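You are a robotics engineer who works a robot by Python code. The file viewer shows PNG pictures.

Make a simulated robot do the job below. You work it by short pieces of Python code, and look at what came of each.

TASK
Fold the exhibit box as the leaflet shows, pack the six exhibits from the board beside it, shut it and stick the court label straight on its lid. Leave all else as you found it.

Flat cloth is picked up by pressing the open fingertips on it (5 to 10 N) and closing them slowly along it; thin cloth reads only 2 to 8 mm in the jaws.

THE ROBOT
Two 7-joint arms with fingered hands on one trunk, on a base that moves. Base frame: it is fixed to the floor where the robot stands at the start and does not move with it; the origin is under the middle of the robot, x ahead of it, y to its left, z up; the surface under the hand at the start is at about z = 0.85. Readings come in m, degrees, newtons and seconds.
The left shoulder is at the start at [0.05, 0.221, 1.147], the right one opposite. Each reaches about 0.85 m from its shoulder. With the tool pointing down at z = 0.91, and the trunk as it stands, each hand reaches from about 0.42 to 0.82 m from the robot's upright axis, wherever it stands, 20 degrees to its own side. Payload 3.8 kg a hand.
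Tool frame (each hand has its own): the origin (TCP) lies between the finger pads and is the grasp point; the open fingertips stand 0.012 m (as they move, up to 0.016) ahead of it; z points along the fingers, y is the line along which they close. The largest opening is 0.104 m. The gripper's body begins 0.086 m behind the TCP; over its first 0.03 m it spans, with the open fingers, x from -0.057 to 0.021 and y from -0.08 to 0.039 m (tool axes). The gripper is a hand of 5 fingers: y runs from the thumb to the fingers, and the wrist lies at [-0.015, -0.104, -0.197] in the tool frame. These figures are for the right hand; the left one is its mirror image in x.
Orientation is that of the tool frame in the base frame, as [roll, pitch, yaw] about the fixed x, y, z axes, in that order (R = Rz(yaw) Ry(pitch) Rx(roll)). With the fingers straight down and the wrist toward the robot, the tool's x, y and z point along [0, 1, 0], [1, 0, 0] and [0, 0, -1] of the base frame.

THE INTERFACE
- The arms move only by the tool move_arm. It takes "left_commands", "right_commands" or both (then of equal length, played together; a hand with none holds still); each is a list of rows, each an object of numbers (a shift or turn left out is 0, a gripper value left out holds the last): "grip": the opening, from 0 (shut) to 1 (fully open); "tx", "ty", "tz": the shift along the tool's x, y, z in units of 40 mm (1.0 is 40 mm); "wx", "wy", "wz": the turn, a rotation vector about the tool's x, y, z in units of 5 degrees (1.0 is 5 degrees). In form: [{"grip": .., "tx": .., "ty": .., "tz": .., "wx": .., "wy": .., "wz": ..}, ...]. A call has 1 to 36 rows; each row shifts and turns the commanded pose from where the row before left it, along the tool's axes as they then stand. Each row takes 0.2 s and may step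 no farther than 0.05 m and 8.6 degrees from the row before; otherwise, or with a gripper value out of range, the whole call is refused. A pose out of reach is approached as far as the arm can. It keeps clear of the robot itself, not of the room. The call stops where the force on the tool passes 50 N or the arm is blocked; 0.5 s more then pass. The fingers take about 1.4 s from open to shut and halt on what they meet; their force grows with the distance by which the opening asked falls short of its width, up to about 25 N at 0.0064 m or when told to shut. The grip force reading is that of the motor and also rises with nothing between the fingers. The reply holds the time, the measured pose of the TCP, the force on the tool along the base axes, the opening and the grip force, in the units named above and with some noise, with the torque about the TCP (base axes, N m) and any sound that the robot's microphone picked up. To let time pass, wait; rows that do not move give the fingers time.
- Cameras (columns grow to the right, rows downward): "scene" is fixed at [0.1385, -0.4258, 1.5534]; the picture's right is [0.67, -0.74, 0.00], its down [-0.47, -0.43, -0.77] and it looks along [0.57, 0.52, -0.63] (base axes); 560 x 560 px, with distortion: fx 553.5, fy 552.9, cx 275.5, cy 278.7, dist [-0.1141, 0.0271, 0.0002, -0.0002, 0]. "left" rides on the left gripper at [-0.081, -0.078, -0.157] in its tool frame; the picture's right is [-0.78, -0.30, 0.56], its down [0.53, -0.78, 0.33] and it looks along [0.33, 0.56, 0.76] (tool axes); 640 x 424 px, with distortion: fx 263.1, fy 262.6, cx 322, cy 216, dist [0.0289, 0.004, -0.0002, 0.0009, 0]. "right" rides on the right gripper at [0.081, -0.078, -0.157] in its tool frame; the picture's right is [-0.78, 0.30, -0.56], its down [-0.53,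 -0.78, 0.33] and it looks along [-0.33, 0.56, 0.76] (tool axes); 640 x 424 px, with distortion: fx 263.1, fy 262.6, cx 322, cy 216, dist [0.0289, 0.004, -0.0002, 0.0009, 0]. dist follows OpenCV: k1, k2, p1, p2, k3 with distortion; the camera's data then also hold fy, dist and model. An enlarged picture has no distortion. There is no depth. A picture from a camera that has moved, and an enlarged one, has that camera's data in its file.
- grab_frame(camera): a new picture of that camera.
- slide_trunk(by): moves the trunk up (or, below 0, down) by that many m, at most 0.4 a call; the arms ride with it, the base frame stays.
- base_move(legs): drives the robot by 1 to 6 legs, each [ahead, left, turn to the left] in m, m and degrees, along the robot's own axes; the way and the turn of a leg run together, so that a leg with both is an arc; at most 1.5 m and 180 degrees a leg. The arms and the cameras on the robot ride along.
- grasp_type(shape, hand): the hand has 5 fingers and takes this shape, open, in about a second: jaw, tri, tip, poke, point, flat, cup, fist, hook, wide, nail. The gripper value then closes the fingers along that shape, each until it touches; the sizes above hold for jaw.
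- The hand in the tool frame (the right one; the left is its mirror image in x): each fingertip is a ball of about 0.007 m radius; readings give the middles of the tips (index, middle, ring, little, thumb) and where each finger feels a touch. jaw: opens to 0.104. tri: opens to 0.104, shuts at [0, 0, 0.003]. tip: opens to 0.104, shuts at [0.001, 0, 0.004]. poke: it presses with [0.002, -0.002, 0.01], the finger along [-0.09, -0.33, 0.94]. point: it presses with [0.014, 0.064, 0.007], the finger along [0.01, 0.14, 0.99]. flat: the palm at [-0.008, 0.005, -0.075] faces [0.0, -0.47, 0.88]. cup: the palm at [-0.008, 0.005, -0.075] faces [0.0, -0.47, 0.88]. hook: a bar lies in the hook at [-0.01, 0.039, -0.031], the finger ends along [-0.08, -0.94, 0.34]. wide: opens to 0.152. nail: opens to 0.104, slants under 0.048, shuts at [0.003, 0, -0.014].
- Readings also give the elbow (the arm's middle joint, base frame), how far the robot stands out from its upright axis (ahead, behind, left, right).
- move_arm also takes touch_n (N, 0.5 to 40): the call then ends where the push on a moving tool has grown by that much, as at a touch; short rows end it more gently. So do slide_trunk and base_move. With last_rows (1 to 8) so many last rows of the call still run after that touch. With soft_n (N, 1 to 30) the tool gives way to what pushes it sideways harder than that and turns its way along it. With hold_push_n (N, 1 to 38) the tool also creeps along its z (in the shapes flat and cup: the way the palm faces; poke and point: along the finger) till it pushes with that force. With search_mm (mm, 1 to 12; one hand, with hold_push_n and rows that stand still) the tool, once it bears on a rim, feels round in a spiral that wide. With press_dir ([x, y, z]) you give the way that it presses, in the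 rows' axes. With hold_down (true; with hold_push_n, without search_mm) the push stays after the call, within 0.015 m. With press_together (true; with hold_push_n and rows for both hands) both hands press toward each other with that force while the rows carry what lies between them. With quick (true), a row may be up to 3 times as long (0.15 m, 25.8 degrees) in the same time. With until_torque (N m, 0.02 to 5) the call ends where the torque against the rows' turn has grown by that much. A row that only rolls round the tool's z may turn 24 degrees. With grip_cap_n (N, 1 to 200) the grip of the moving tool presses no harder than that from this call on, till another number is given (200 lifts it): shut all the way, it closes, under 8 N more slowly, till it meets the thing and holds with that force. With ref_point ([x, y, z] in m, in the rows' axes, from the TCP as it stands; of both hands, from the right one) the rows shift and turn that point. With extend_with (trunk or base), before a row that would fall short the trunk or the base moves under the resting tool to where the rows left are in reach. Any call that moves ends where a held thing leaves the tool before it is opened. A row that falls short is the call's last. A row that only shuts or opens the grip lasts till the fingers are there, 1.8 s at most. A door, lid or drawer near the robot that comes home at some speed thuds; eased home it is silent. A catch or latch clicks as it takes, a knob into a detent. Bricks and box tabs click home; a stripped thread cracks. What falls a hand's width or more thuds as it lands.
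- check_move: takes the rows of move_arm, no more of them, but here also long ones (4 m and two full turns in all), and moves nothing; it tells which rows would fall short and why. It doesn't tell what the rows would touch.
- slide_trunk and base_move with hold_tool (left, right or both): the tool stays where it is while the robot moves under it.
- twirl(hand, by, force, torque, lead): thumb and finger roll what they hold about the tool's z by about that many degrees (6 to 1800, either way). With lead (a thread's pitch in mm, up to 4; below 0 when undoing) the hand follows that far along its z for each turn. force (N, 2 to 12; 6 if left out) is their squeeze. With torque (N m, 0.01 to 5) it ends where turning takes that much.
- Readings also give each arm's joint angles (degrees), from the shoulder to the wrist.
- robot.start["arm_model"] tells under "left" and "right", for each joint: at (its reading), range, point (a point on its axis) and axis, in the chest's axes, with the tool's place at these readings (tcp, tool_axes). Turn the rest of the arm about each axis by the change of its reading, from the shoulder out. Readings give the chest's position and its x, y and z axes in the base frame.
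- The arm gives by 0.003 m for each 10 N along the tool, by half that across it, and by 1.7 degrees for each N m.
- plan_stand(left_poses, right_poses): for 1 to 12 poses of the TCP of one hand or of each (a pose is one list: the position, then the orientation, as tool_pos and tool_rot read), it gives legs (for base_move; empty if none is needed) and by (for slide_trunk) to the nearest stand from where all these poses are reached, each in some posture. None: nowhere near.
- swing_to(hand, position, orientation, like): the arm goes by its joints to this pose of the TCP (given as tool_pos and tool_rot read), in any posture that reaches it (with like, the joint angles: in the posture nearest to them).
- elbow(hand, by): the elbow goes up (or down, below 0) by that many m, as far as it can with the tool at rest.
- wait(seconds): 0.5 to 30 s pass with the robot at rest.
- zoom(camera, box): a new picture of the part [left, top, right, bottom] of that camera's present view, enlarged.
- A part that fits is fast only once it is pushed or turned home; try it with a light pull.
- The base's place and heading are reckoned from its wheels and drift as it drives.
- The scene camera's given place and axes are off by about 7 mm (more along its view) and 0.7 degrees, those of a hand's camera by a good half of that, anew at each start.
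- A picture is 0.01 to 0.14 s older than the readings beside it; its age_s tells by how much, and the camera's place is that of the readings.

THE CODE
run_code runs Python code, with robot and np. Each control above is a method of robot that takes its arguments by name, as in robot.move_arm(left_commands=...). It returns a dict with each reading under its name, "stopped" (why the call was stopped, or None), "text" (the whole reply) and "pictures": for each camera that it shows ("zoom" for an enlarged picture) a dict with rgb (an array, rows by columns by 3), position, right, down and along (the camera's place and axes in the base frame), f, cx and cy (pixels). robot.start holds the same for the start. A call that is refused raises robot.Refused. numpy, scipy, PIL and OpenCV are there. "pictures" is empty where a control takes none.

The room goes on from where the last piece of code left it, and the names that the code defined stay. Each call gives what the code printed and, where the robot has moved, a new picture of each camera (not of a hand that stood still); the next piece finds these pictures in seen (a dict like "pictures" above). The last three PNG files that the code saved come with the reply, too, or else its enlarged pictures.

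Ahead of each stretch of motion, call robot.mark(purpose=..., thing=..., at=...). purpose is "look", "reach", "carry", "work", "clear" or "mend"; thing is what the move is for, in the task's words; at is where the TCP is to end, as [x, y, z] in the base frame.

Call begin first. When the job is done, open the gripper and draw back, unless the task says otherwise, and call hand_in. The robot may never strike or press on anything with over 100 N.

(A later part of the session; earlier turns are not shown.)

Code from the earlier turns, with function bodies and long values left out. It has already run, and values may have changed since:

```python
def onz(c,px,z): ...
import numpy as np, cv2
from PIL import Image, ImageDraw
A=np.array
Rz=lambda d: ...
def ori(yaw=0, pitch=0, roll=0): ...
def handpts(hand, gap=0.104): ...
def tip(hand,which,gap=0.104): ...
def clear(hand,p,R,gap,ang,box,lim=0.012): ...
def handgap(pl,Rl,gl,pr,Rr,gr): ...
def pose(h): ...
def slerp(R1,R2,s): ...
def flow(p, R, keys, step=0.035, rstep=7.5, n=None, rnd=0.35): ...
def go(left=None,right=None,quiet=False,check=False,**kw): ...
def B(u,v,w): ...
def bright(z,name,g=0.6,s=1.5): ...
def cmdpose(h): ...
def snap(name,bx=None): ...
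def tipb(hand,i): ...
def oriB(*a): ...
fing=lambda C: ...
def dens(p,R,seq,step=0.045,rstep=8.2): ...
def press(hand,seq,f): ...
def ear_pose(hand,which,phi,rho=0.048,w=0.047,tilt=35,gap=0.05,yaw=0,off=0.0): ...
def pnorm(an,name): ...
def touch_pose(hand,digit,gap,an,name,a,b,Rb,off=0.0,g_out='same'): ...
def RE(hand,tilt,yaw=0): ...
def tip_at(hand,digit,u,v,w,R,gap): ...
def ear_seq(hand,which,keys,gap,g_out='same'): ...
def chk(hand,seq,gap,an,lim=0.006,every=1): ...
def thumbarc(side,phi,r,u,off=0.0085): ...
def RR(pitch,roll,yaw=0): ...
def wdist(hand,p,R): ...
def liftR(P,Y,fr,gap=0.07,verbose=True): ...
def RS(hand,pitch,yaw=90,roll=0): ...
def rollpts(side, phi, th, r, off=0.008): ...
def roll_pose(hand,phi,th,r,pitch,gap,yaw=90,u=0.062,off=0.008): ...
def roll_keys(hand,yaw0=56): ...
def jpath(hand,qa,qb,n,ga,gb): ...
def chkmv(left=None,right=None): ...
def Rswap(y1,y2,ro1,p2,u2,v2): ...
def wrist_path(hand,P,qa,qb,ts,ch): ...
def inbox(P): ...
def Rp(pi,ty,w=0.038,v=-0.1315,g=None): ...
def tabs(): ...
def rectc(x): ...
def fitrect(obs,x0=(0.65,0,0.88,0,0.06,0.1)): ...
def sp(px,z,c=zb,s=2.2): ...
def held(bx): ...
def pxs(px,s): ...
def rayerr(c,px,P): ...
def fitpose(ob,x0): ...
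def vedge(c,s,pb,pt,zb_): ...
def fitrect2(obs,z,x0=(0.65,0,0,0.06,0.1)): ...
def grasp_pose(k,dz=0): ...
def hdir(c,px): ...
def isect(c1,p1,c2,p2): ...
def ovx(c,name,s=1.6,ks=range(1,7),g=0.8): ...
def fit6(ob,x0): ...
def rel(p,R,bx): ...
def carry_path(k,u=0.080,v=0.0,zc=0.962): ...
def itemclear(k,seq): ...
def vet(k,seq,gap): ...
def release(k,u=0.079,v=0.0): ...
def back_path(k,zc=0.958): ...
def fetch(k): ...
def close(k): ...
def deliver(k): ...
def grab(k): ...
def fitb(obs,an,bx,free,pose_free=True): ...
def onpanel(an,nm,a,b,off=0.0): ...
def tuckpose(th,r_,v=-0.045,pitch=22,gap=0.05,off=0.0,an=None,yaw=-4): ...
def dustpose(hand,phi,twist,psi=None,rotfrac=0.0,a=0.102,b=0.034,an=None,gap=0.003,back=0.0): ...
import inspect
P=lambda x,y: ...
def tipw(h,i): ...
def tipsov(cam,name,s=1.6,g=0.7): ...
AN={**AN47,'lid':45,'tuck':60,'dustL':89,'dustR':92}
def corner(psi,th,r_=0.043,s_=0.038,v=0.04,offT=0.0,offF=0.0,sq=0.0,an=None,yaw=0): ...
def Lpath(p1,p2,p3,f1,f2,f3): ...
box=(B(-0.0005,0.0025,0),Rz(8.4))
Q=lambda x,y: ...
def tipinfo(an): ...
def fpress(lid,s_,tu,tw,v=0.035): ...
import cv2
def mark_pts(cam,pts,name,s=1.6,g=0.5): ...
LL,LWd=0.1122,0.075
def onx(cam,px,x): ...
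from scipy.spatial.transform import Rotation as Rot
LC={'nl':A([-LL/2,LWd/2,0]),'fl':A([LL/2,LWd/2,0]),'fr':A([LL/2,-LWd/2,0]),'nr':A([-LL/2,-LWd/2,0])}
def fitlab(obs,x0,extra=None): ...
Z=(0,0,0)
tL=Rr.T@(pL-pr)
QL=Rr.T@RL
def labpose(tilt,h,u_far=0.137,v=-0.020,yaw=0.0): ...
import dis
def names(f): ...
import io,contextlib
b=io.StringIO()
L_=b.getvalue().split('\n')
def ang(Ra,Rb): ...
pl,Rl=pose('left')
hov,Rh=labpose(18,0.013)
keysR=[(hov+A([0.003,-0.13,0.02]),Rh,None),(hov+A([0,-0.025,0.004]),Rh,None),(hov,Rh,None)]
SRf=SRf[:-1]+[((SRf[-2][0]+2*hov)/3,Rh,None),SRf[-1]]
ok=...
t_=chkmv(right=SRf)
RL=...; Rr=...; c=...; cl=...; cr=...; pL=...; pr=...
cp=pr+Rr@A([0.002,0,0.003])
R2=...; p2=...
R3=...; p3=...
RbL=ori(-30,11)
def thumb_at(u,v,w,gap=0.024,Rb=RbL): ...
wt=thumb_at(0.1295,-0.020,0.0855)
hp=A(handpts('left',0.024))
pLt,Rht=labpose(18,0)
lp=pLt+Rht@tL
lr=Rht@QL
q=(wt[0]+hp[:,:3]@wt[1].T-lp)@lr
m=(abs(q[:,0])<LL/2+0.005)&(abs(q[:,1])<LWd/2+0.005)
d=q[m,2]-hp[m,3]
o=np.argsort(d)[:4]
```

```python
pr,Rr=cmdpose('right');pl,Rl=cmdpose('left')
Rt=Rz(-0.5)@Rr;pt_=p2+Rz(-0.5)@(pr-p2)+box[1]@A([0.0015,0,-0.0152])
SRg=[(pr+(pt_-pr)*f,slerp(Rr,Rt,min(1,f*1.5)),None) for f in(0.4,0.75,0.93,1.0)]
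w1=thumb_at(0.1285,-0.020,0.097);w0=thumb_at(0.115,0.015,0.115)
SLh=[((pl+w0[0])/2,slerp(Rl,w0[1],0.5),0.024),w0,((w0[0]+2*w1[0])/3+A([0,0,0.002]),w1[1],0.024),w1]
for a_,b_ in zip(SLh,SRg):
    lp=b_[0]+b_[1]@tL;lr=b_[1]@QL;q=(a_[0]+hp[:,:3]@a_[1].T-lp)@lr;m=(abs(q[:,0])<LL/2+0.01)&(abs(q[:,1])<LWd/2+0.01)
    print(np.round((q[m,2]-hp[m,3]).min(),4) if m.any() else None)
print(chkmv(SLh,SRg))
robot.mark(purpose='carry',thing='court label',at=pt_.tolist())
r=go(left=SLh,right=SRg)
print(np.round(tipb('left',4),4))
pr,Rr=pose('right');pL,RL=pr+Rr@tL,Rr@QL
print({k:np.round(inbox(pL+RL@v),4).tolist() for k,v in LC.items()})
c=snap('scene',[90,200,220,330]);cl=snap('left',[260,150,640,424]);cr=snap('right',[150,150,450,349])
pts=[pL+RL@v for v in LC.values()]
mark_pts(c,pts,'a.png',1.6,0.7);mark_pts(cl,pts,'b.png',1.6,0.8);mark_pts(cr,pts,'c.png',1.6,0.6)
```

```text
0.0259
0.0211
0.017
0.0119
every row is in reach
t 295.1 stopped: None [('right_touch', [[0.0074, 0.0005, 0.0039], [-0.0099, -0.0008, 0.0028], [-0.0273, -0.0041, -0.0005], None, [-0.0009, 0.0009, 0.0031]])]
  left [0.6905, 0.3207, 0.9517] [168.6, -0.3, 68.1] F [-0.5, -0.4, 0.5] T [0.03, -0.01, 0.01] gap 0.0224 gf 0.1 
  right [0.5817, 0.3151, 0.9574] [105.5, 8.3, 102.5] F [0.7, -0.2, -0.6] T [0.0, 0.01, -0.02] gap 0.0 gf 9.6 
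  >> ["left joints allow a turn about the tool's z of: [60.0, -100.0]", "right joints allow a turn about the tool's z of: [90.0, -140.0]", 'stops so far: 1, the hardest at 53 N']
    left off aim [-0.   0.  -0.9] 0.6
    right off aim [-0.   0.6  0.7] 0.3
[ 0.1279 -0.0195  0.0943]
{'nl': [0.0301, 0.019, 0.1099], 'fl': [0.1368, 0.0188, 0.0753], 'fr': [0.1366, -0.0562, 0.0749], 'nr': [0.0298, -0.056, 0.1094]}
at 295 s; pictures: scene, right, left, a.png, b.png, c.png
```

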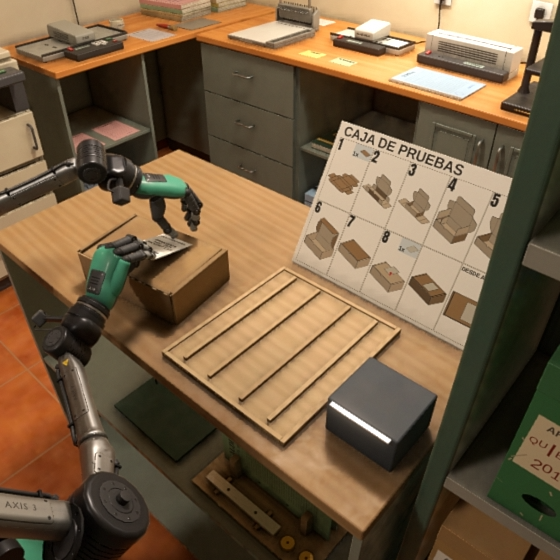

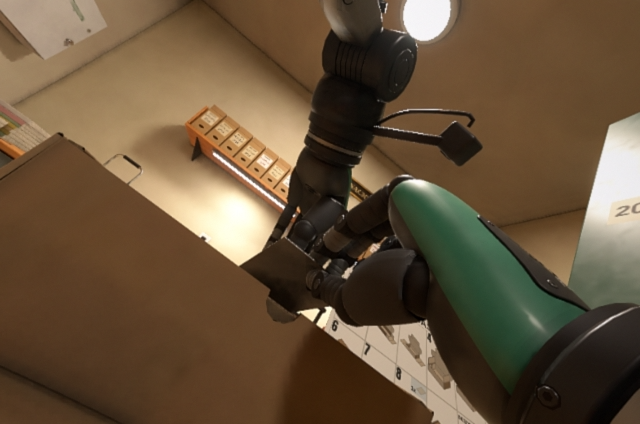

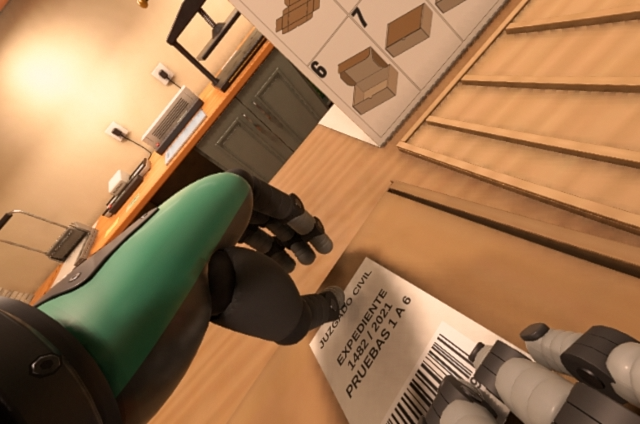

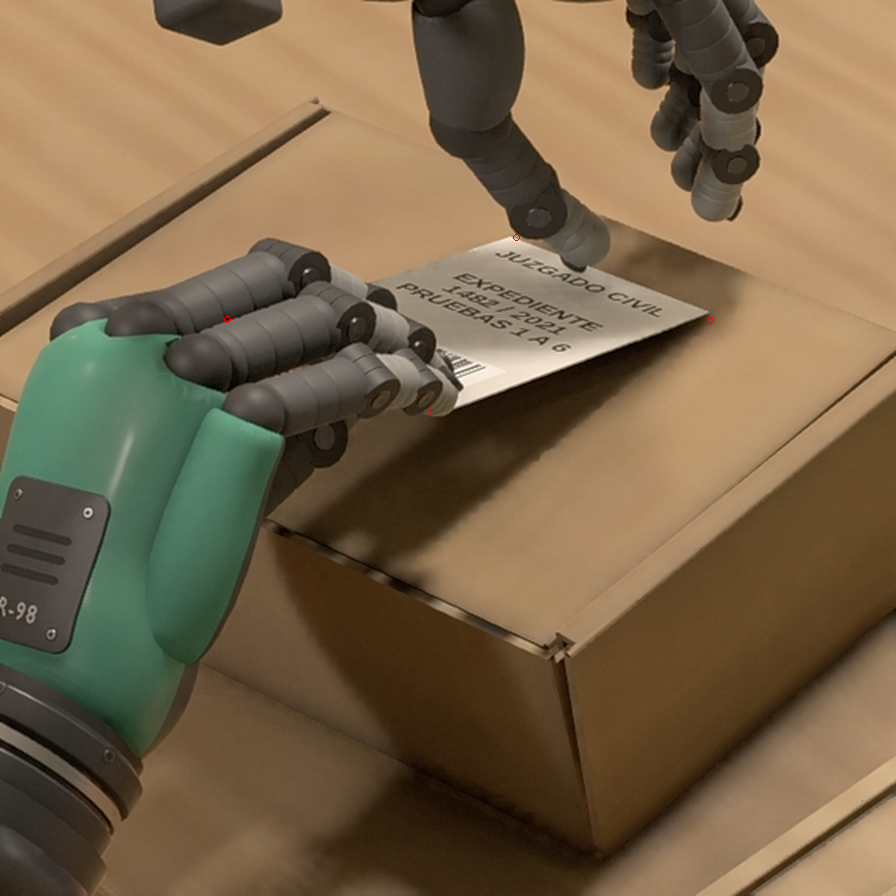

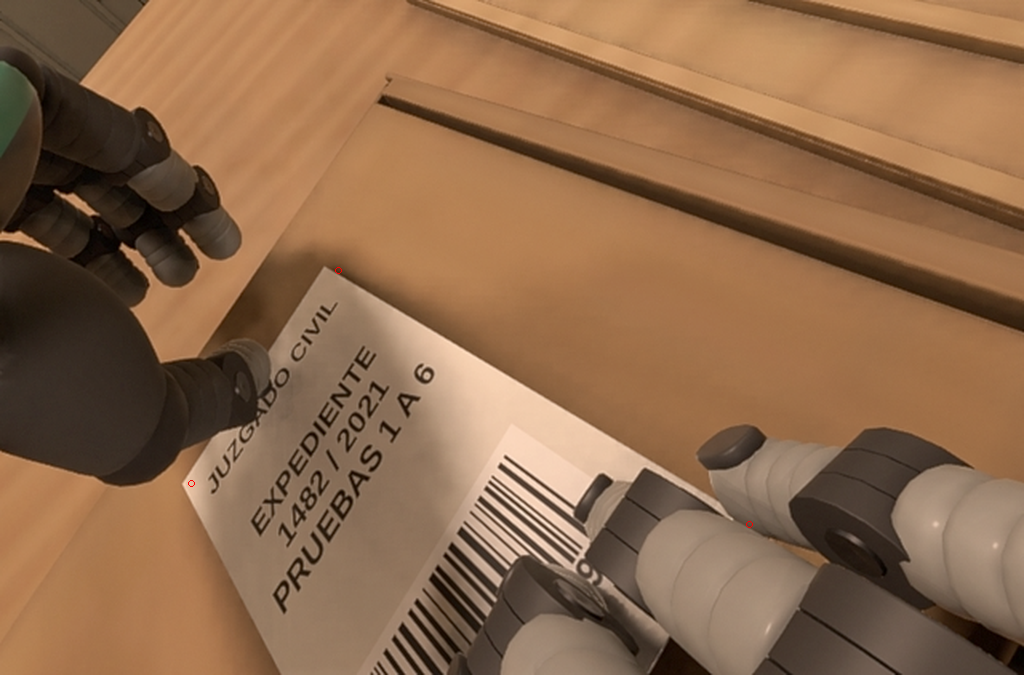

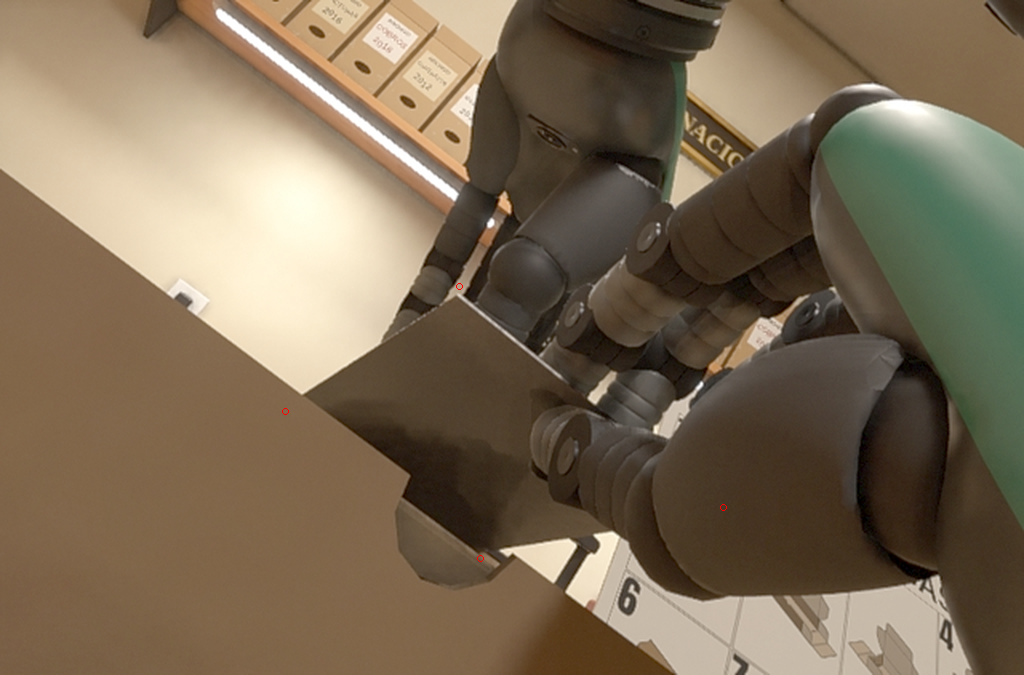

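```python
def edge_deg(a,b): return float(np.degrees(np.arctan2((b-a)[1],(b-a)[0])))
for cam,a_,b_ in((cl,(183,482),(324,267)),(c,(517,236),(709,313))):
    fl_,fr_=[inbox(onz(cam,P(*p),0.926)) for p in(a_,b_)];print(np.round(fl_,4),np.round(fr_,4),round(edge_deg(fr_,fl_)-90,2))
hb=[inbox(onz(cl,P(*p),0.926)) for p in((378,101),(0,646))];print('hinge',np.round(hb,4),round(edge_deg(hb[0],hb[1])-90,2))
pl,Rl=cmdpose('left')
tgt=pl+box[1]@A([0.0015,0,-0.006])
robot.mark(purpose='work',thing='court label',at=(tgt+A([0,0,-0.003])).tolist())
r=press('left',[(tgt,Rl,None),(tgt,Rl,None)],4)
print(np.round(tipb('left',4),4))
c=snap('scene',[90,200,220,330]);cl=snap('left',[260,150,640,424]);bright(c,'a.png',0.7,1.6);bright(cl,'b.png',0.8,1.6)
```

```text
[0.1389 0.0204 0.076 ] [ 0.1406 -0.0547  0.076 ] 1.32
[0.1369 0.0183 0.076 ] [ 0.1377 -0.0549  0.076 ] 0.63
hinge [[ 0.1604 -0.1102  0.076 ]
 [ 0.1611  0.0988  0.076 ]] -0.18
t 295.8 stopped: None [('left_touch', [None, None, None, None, [-0.0043, -0.0207, 0.012]]), ('right_touch', [[0.0075, 0.0015, 0.0024], [-0.0106, -0.001, 0.0032], [-0.0268, -0.0034, -0.0003], None, [-0.0015, -0.0002, 0.003]])]
  left [0.6907, 0.323, 0.9449] [168.5, -0.3, 68.1] F [0.3, -0.1, 3.5] T [0.02, 0.07, -0.02] gap 0.0225 gf 0.1 
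  right [0.5814, 0.3149, 0.9575] [105.5, 8.3, 102.4] F [-0.4, 0.4, -1.1] T [0.01, 0.01, -0.01] gap 0.0 gf 10.1 
  >> ["left joints allow a turn about the tool's z of: [60.0, -100.0]", 'stops so far: 1, the hardest at 53 N']
    left off aim [-1.3  2.1 -0.8] 0.1
[ 0.1302 -0.0184  0.0886]
at 296 s; pictures: scene, left, a.png, b.png
```

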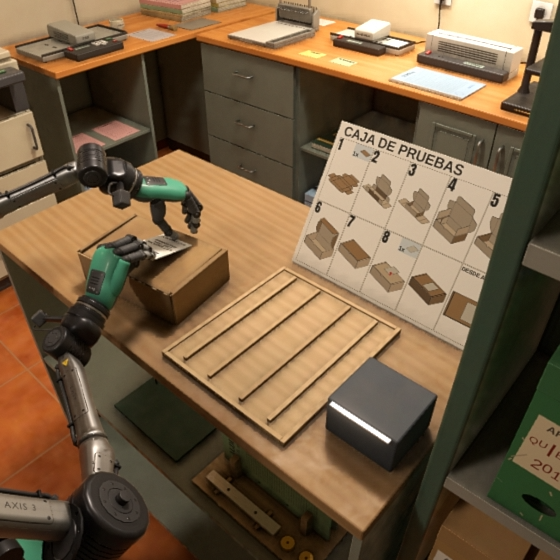

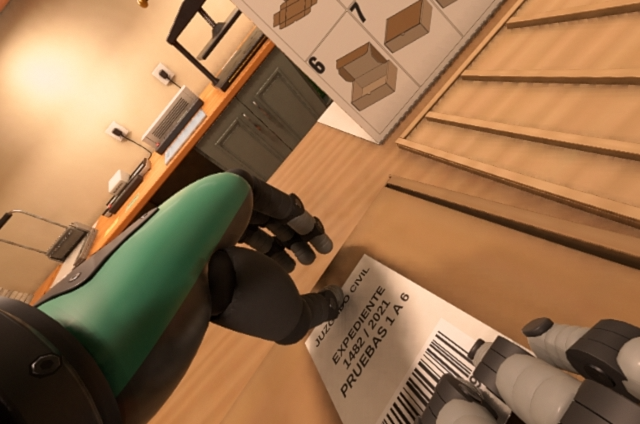

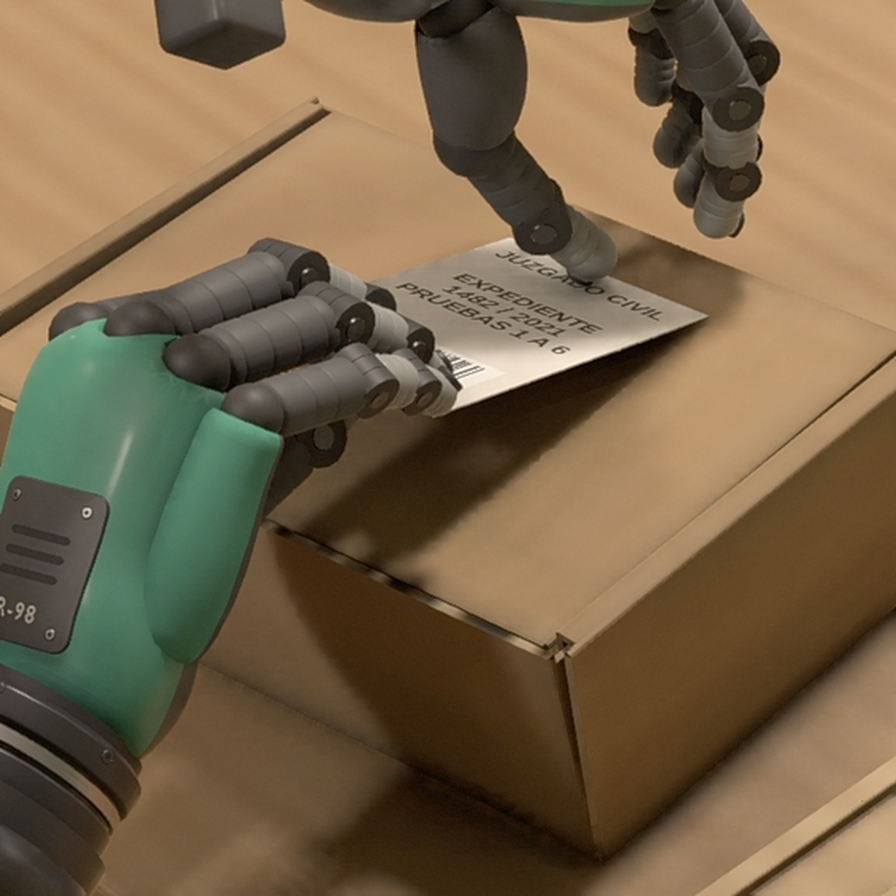

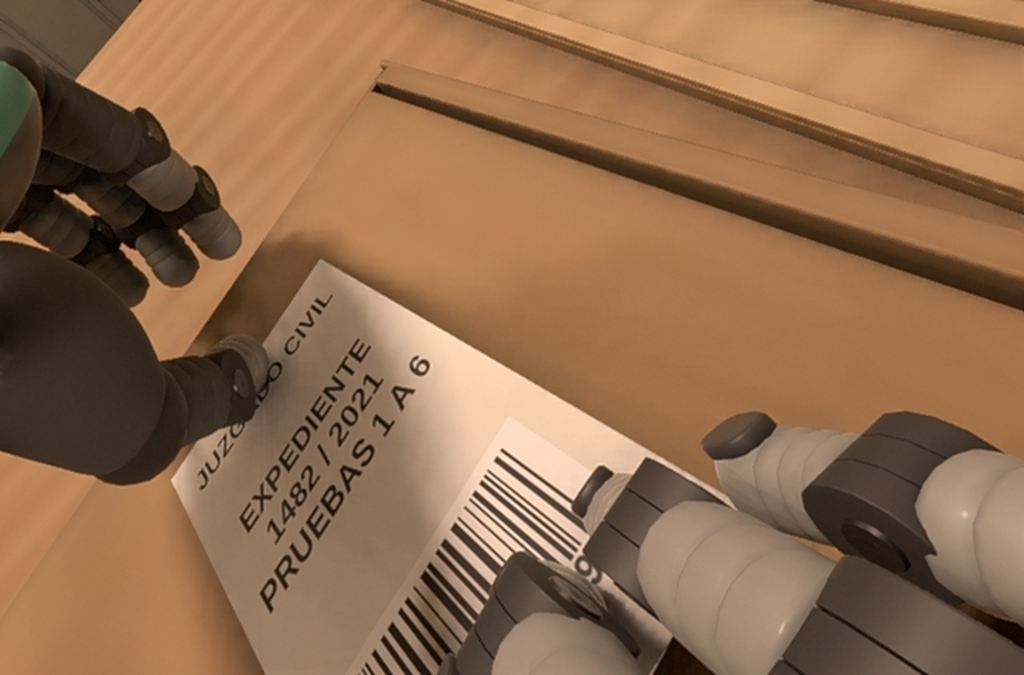

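```python
for zz in (0.925,0.926):
    fl_,fr_=[inbox(onz(cl,P(*p),zz)) for p in((172,481),(320,259))];print(np.round(fl_,4),np.round(fr_,4),round(edge_deg(fr_,fl_)-90,2))
    hb=[inbox(onz(cl,P(*p),zz)) for p in((374,91),(0,619))];print('hinge',np.round(hb,4),round(edge_deg(hb[0],hb[1])-90,2))
sw=[inbox(onz(cl,P(*p),0.9265)) for p in((383,62),(1024,214))];print('side',np.round(sw,4),round(edge_deg(sw[1],sw[0]),2))
zc=snap('left',[300,245,400,355]);bright(zc,'a.png',0.6,1.6)
im=cl['rgb'].astype(float).mean(2);g=np.clip((im-cv2.GaussianBlur(im,(0,0),12))*14+128,0,255).astype(np.uint8);Image.fromarray(g).resize((1024,675)).save('b.png')
```

```text
[0.1387 0.0195 0.075 ] [ 0.1398 -0.0566  0.075 ] 0.83
hinge [[ 0.16   -0.1116  0.075 ]
 [ 0.1631  0.0895  0.075 ]] -0.88
[0.1379 0.0191 0.076 ] [ 0.139  -0.0565  0.076 ] 0.83
hinge [[ 0.1591 -0.1112  0.076 ]
 [ 0.1621  0.0886  0.076 ]] -0.88
side [[ 0.1626 -0.1215  0.0765]
 [ 0.0245 -0.1258  0.0765]] 1.78
at 296 s; pictures: a.png, b.png
```

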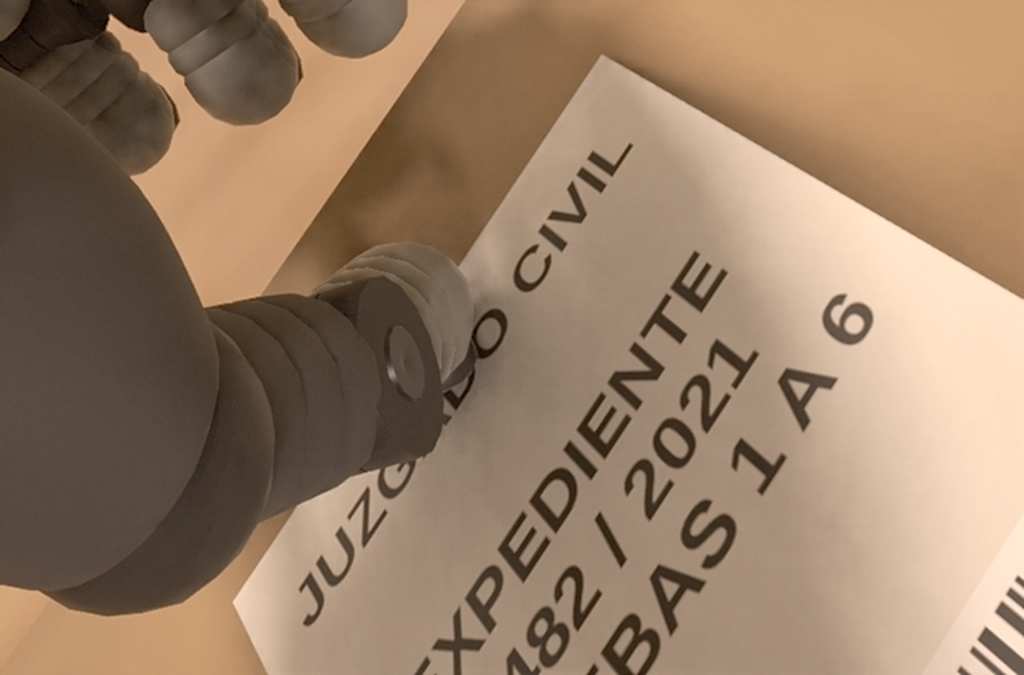

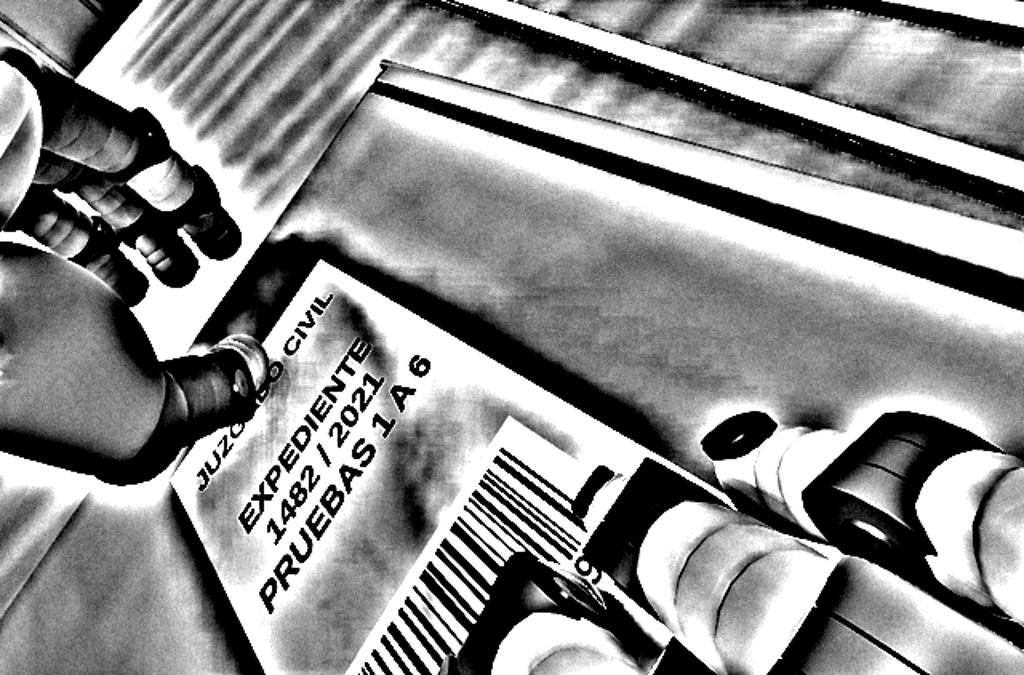

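```python
def line_dir(cam,pts,z_):
    Pp=A([inbox(onz(cam,P(*p),z_)) for p in pts])[:,:2];m=Pp.mean(0);d=np.linalg.svd(Pp-m)[2][0];a=np.degrees(np.arctan2(d[1],d[0]));return np.round(m,4),round(float((a+45)%90-45),2)
print('label far',line_dir(zc,[(603,55),(233,603)],0.9255))
print('hinge zc',line_dir(zc,[(466,0),(214,305)],0.9255))
print('hinge cl',line_dir(cl,[(374,91),(266,238),(86,495),(0,622)],0.9255))
print('side outer',line_dir(cl,[(383,62),(1024,232)],0.9265),'lid side',line_dir(cl,[(374,91),(1024,311)],0.924))
print('scene far',line_dir(c,[(513,238),(709,316)],0.9255),'scene hinge',line_dir(c,[(330,110),(896,337)],0.9255),'scene front',line_dir(c,[(0,404),(546,656)],0.925))
```

```text
label far (array([ 0.1387, -0.0186]), 0.4)
hinge zc (array([ 0.1651, -0.0274]), -6.64)
hinge cl (array([ 0.1614, -0.0076]), -0.66)
side outer (array([ 0.093 , -0.1221]), 0.49) lid side (array([ 0.0901, -0.1114]), -0.53)
scene far (array([ 0.1365, -0.0181]), 0.84) scene hinge (array([0.1578, 0.0042]), 0.17) scene front (array([-0.001 , -0.0167]), 0.72)
at 296 s; pictures: none, as the robot has not moved
```

```python
pr,Rr=cmdpose('right')
robot.mark(purpose='clear',thing='court label',at=(pr+box[1]@A([-0.045,0,0])).tolist())
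r=go(right=[(pr,Rr,0.014)],grip_cap_n=25)
print([np.round(tipb('right',i),4) for i in (0,1,2,3,4)])
c=snap('scene',[90,200,220,330]);bright(c,'a.png',0.7,1.6);cr=snap('right',[150,150,450,349]);bright(cr,'b.png',0.6,1.6)
```

```text
t 297.3 stopped: None [('left_touch', [None, None, None, None, [-0.0031, -0.0229, 0.0113]]), ('right_touch', [None, None, None, None, [-0.0018, -0.0091, 0.0025]])]
  left [0.6915, 0.3206, 0.9435] [168.5, -0.3, 68.1] F [0.5, 0.0, 4.2] T [-0.01, 0.07, -0.01] gap 0.0244 gf 0.1 
  right [0.5813, 0.3149, 0.9578] [105.6, 8.4, 102.4] F [-0.1, -0.1, -0.2] T [0.0, -0.03, -0.01] gap 0.0145 gf 0.1 
  >> ["right joints allow a turn about the tool's z of: [90.0, -140.0]", 'stops so far: 1, the hardest at 53 N']
    right off aim [-0.1  0.   0.3] 0.1
[array([ 0.0427, -0.0109,  0.1191]), array([ 0.0441, -0.0277,  0.1211]), array([ 0.0408, -0.0445,  0.1249]), array([ 0.0314, -0.0582,  0.1334]), array([ 0.0341, -0.0208,  0.092 ])]
at 297 s; pictures: scene, right, a.png, b.png
```

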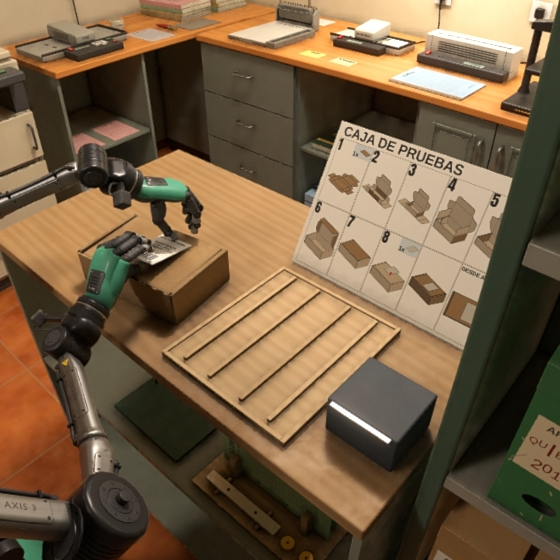

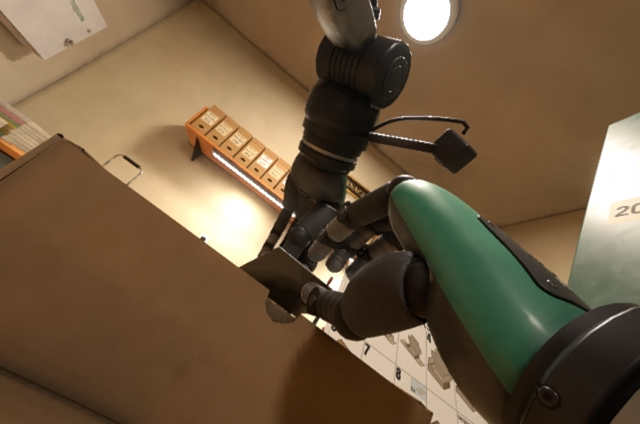

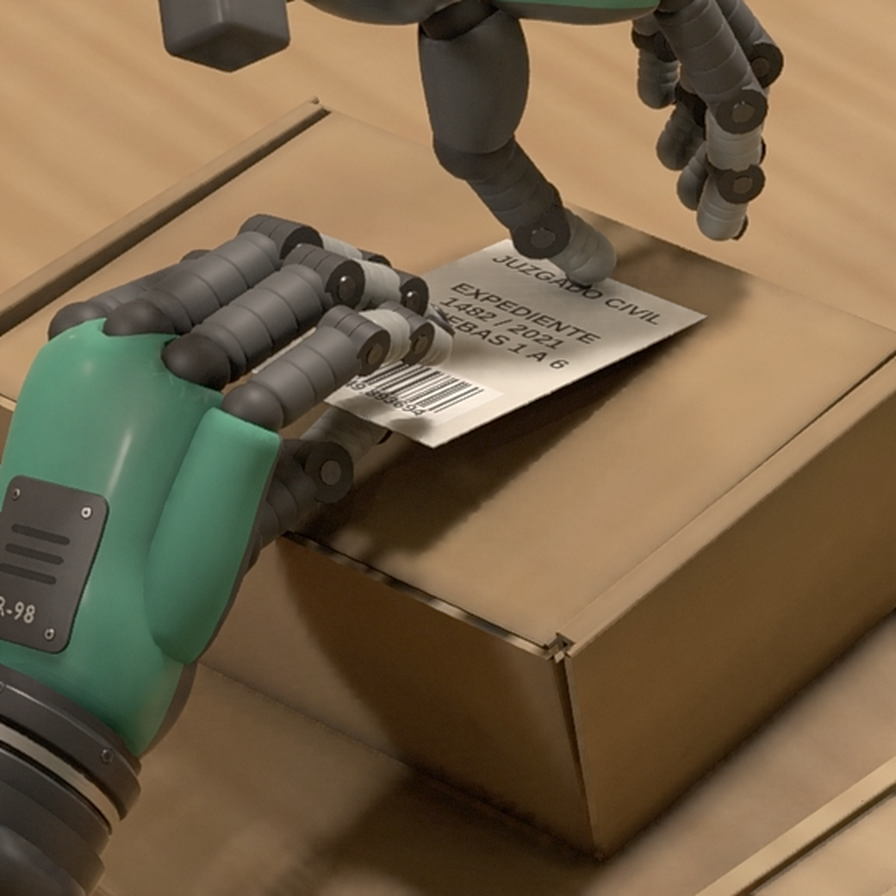

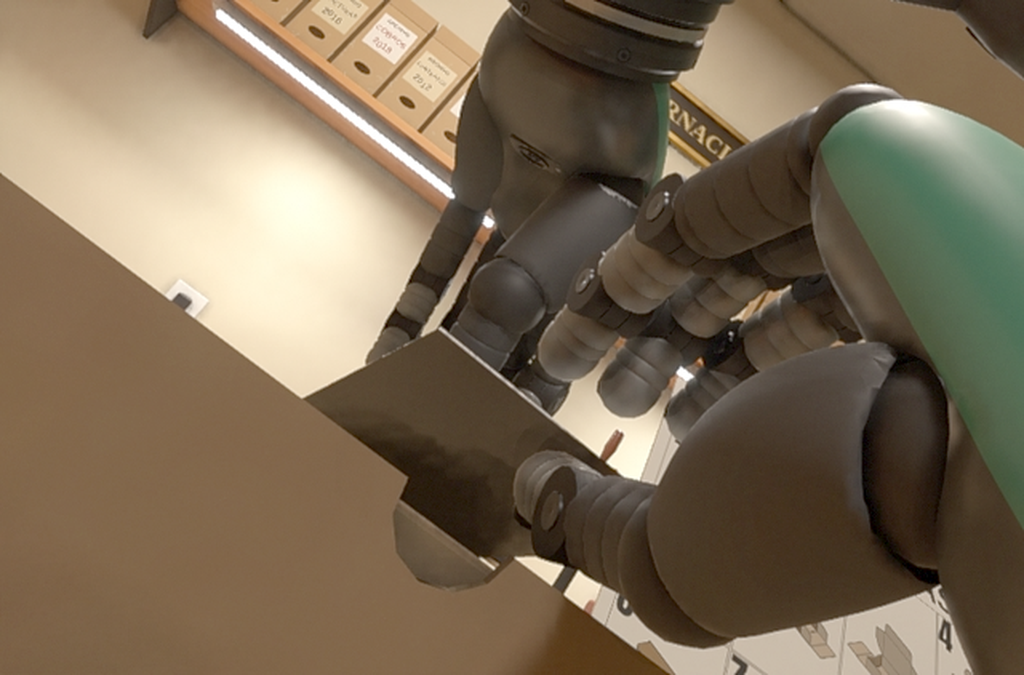

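```python
pr,Rr=cmdpose('right')
SRh=[(pr+box[1]@A([-d,0,dz]),Rr,None) for d,dz in((0.004,-0.001),(0.009,-0.002),(0.016,-0.0025),(0.028,-0.002),(0.05,0.0))]
restR=A([0.46,0.10,1.01]);RrestR=ori(0,62,0)
SRh+=flow(SRh[-1][0],Rr,[(pr+box[1]@A([-0.085,-0.04,0.015]),slerp(Rr,RrestR,0.2),0.03),(restR,RrestR,0.09)])
print([round(wdist('right',w[0],w[1]),3) for w in SRh]);print([clear('right',w[0],w[1],w[2] or 0.014,AN,box,0.008) for w in SRh]);t_=chkmv(right=SRh);print(t_)
if t_.startswith('every'):
    robot.mark(purpose='clear',thing='court label',at=restR.tolist())
    r=go(right=SRh)
    c=snap('scene',[90,200,220,330]);bright(c,'a.png',0.7,1.6);cl=snap('left');bright(cl,'b.png',0.8,1.6)
```

```text
[np.float64(0.486), np.float64(0.483), np.float64(0.478), np.float64(0.468), np.float64(0.45), np.float64(0.419), np.float64(0.391), np.float64(0.365), np.float64(0.341), np.float64(0.317), np.float64(0.295), np.float64(0.274)]
[{}, {'lid': (8, (0, -19, -14))}, {'lid': (8, (0, -17, -9))}, {}, {}, {}, {}, {}, {}, {}, {}, {}]
right hand would fall short: row 12 (row 12: joint 4 at its end (1 is at the shoulder); short by 0.017 m and 2.0 degrees; the last pose is in reach with the trunk moved by 0.05 m; with extend_with the robot looks for a place from which the rows are in reach)
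at 297 s; pictures: scene
```

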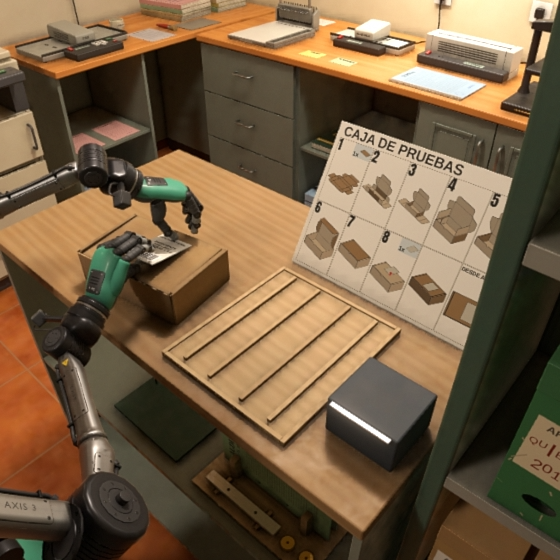

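```python
SRh=SRh[:5];restR=A([0.495,0.07,0.995]);RrestR=ori(0,66,0)
SRh+=flow(SRh[-1][0],Rr,[(pr+box[1]@A([-0.08,-0.04,0.012]),slerp(Rr,RrestR,0.2),0.03),(restR,RrestR,0.09)])
print([clear('right',w[0],w[1],w[2] or 0.014,AN,box,0.015) for w in SRh[5:]]);t_=chkmv(right=SRh);print(t_)
if t_.startswith('every'):
    robot.mark(purpose='clear',thing='court label',at=restR.tolist())
    r=go(right=SRh)
    c=snap('scene',[90,200,220,330]);bright(c,'a.png',0.7,1.6);cl=snap('left');bright(cl,'b.png',0.8,1.6)
```

```text
[{}, {}, {}, {}, {}, {}, {}, {}]
every row is in reach
t 300.6 stopped: None [('left_touch', [None, None, None, None, [-0.0038, -0.022, 0.0118]])]
  left [0.692, 0.3223, 0.9419] [168.9, -0.3, 68.1] F [-2.3, 0.7, 4.6] T [0.01, 0.11, -0.01] gap 0.0218 gf 0.0 
  right [0.4949, 0.0696, 0.9946] [113.6, -0.1, 89.7] F [-0.4, 0.1, 0.7] T [0.01, -0.01, 0.0] gap 0.0911 gf 0.0 
  >> ["right joints allow a turn about the tool's z of: [140.0, -70.0]", 'stops so far: 1, the hardest at 53 N']
    right off aim [-0.1 -0.4 -0.4] 0.5
at 301 s; pictures: scene, right, a.png, b.png
```

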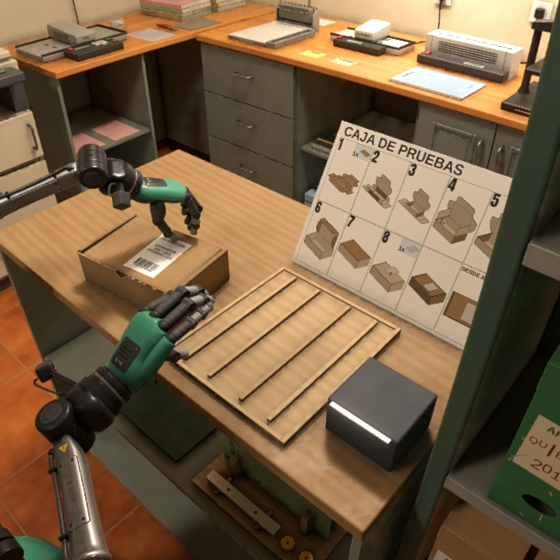

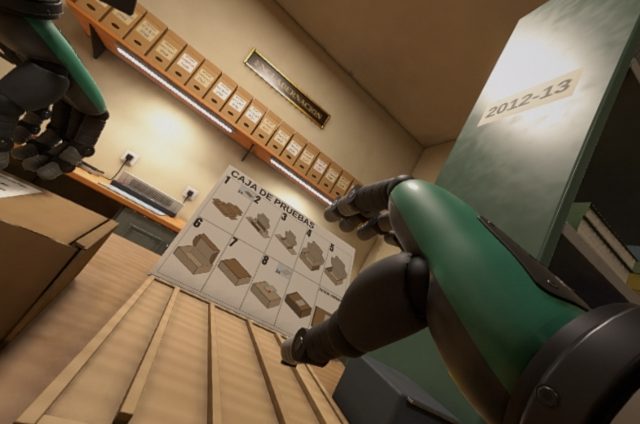

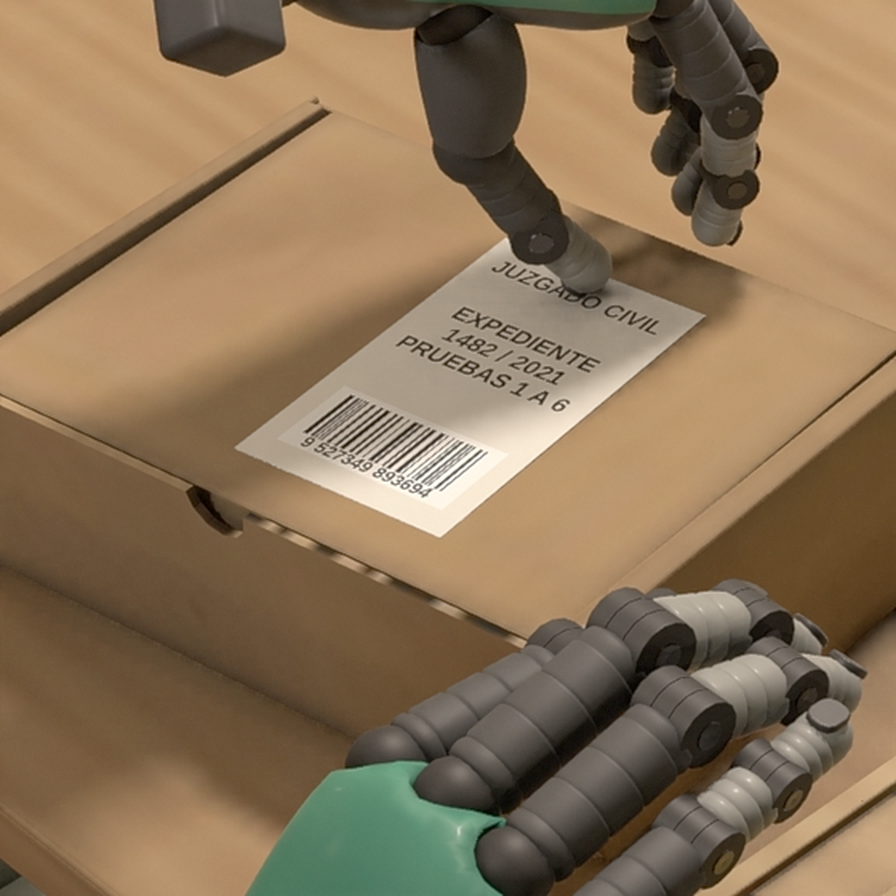

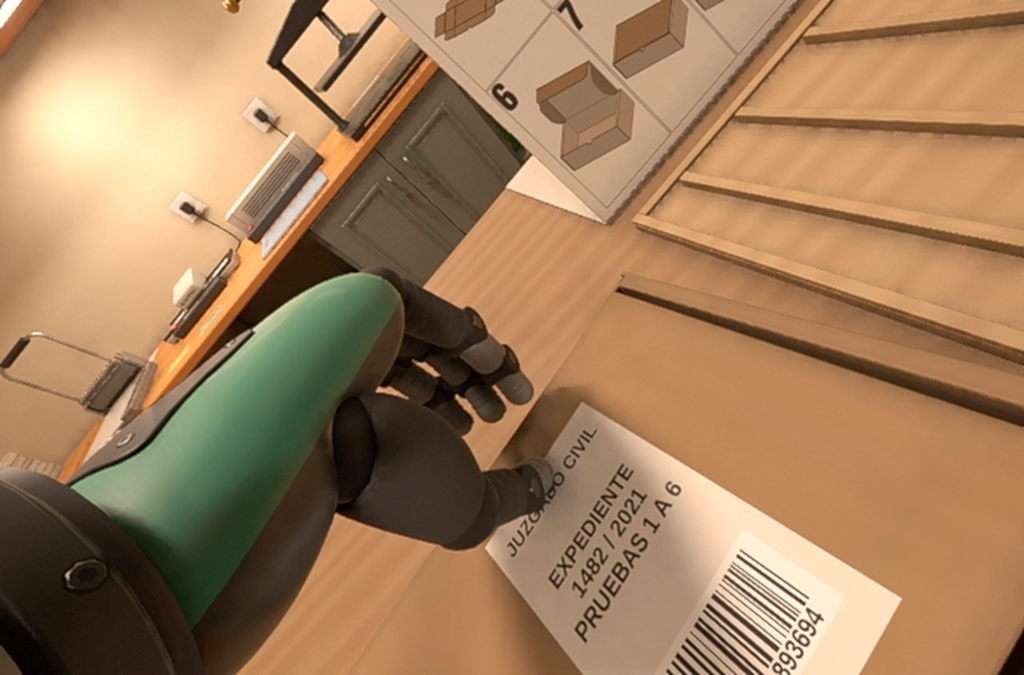

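```python
def lidz(u): return 0.9262-0.022*(0.16-u)
def onlid(cam,p):
    z_=0.925
    for _ in range(3): q=inbox(onz(cam,P(*p),z_));z_=lidz(q[0])
    return q
K={k:onlid(c,p) for k,p in dict(nl=(234,448),nr=(441,538),fr=(706,316)).items()}
print({k:np.round(v,4).tolist() for k,v in K.items()},round(edge_deg(K['nr'],K['fr']),2),round(edge_deg(K['nr'],K['nl'])-90,2),np.round((K['nl']+K['fr'])/2,4))
pl,Rl=cmdpose('left')
RbP=ori(-12,0.0);gapP=0.03
pP=B(*(A([0.082,-0.020,0.0745+0.0115])-RbP@A([0.005,0,0])))
SLi=[(pl+A([0,0,0.009]),Rl,None)]+flow(pl+A([0,0,0.009]),Rl,[(pP+A([0.008,0,0.013]),box[1]@RbP,gapP),(pP+A([0,0,0.005]),box[1]@RbP,gapP)])
print([np.round(inbox(w[0]),3).tolist() for w in SLi]);print([clear('left',w[0],w[1],w[2] or 0.024,{**AN,'lid':93},box,0.01) for w in SLi]);t_=chkmv(SLi);print(t_)
if t_.startswith('every'):
    robot.mark(purpose='work',thing='court label',at=pP.tolist())
    r=go(left=SLi,quiet=True)
    pl,Rl=cmdpose('left')
    r=go(left=[(pP,box[1]@RbP,None)]*7,hold_push_n=14)
    print(r.get('left_mean force'),[np.round(tipb('left',i),4) for i in (0,1,2,3,4)])
    c=snap('scene',[90,200,220,330]);bright(c,'a.png',0.7,1.6);cl=snap('left');bright(cl,'b.png',0.8,1.6)
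```

```text
{'nl': [0.0205, 0.0162, 0.0731], 'nr': [0.0225, -0.0594, 0.0732], 'fr': [0.1364, -0.0548, 0.0757]} 2.29 1.51 [ 0.0785 -0.0193  0.0744]
[[0.147, -0.028, 0.099], [0.131, -0.028, 0.099], [0.115, -0.027, 0.099], [0.098, -0.026, 0.099], [0.081, -0.025, 0.091]]
[{}, {}, {}, {}, {'lid': (6, (11, 22, 4))}]
every row is in reach
t 304.0 stopped: None [('left_touch', [[-0.0103, 0.0222, 0.012], [0.0116, 0.0187, 0.01], None, None, [-0.0035, -0.0262, 0.012]])]
  left [0.6266, 0.316, 0.9367] [179.2, 0.2, 86.5] F [-1.6, 0.8, 14.0] T [-0.09, -0.22, 0.01] gap 0.0295 gf 0.0 
  right [0.4934, 0.0687, 0.9956] [113.6, -0.1, 89.8] F [0.2, 0.1, 0.0] T [0.01, -0.03, 0.02] gap 0.0911 gf 0.1 
  >> ["left joints allow a turn about the tool's z of: [100.0, -90.0]", 'stops so far: 1, the hardest at 53 N']
    left off aim [-0.4  0.3  0.7] 0.8
[-0.27, 1.58, 13.79] [array([ 0.1002, -0.035 ,  0.0828]), array([ 0.1041, -0.018 ,  0.0839]), array([ 0.1076, -0.0014,  0.087 ]), array([0.1135, 0.0116, 0.0988]), array([ 0.0588, -0.0198,  0.083 ])]
at 304 s; pictures: scene, left, a.png, b.png
```

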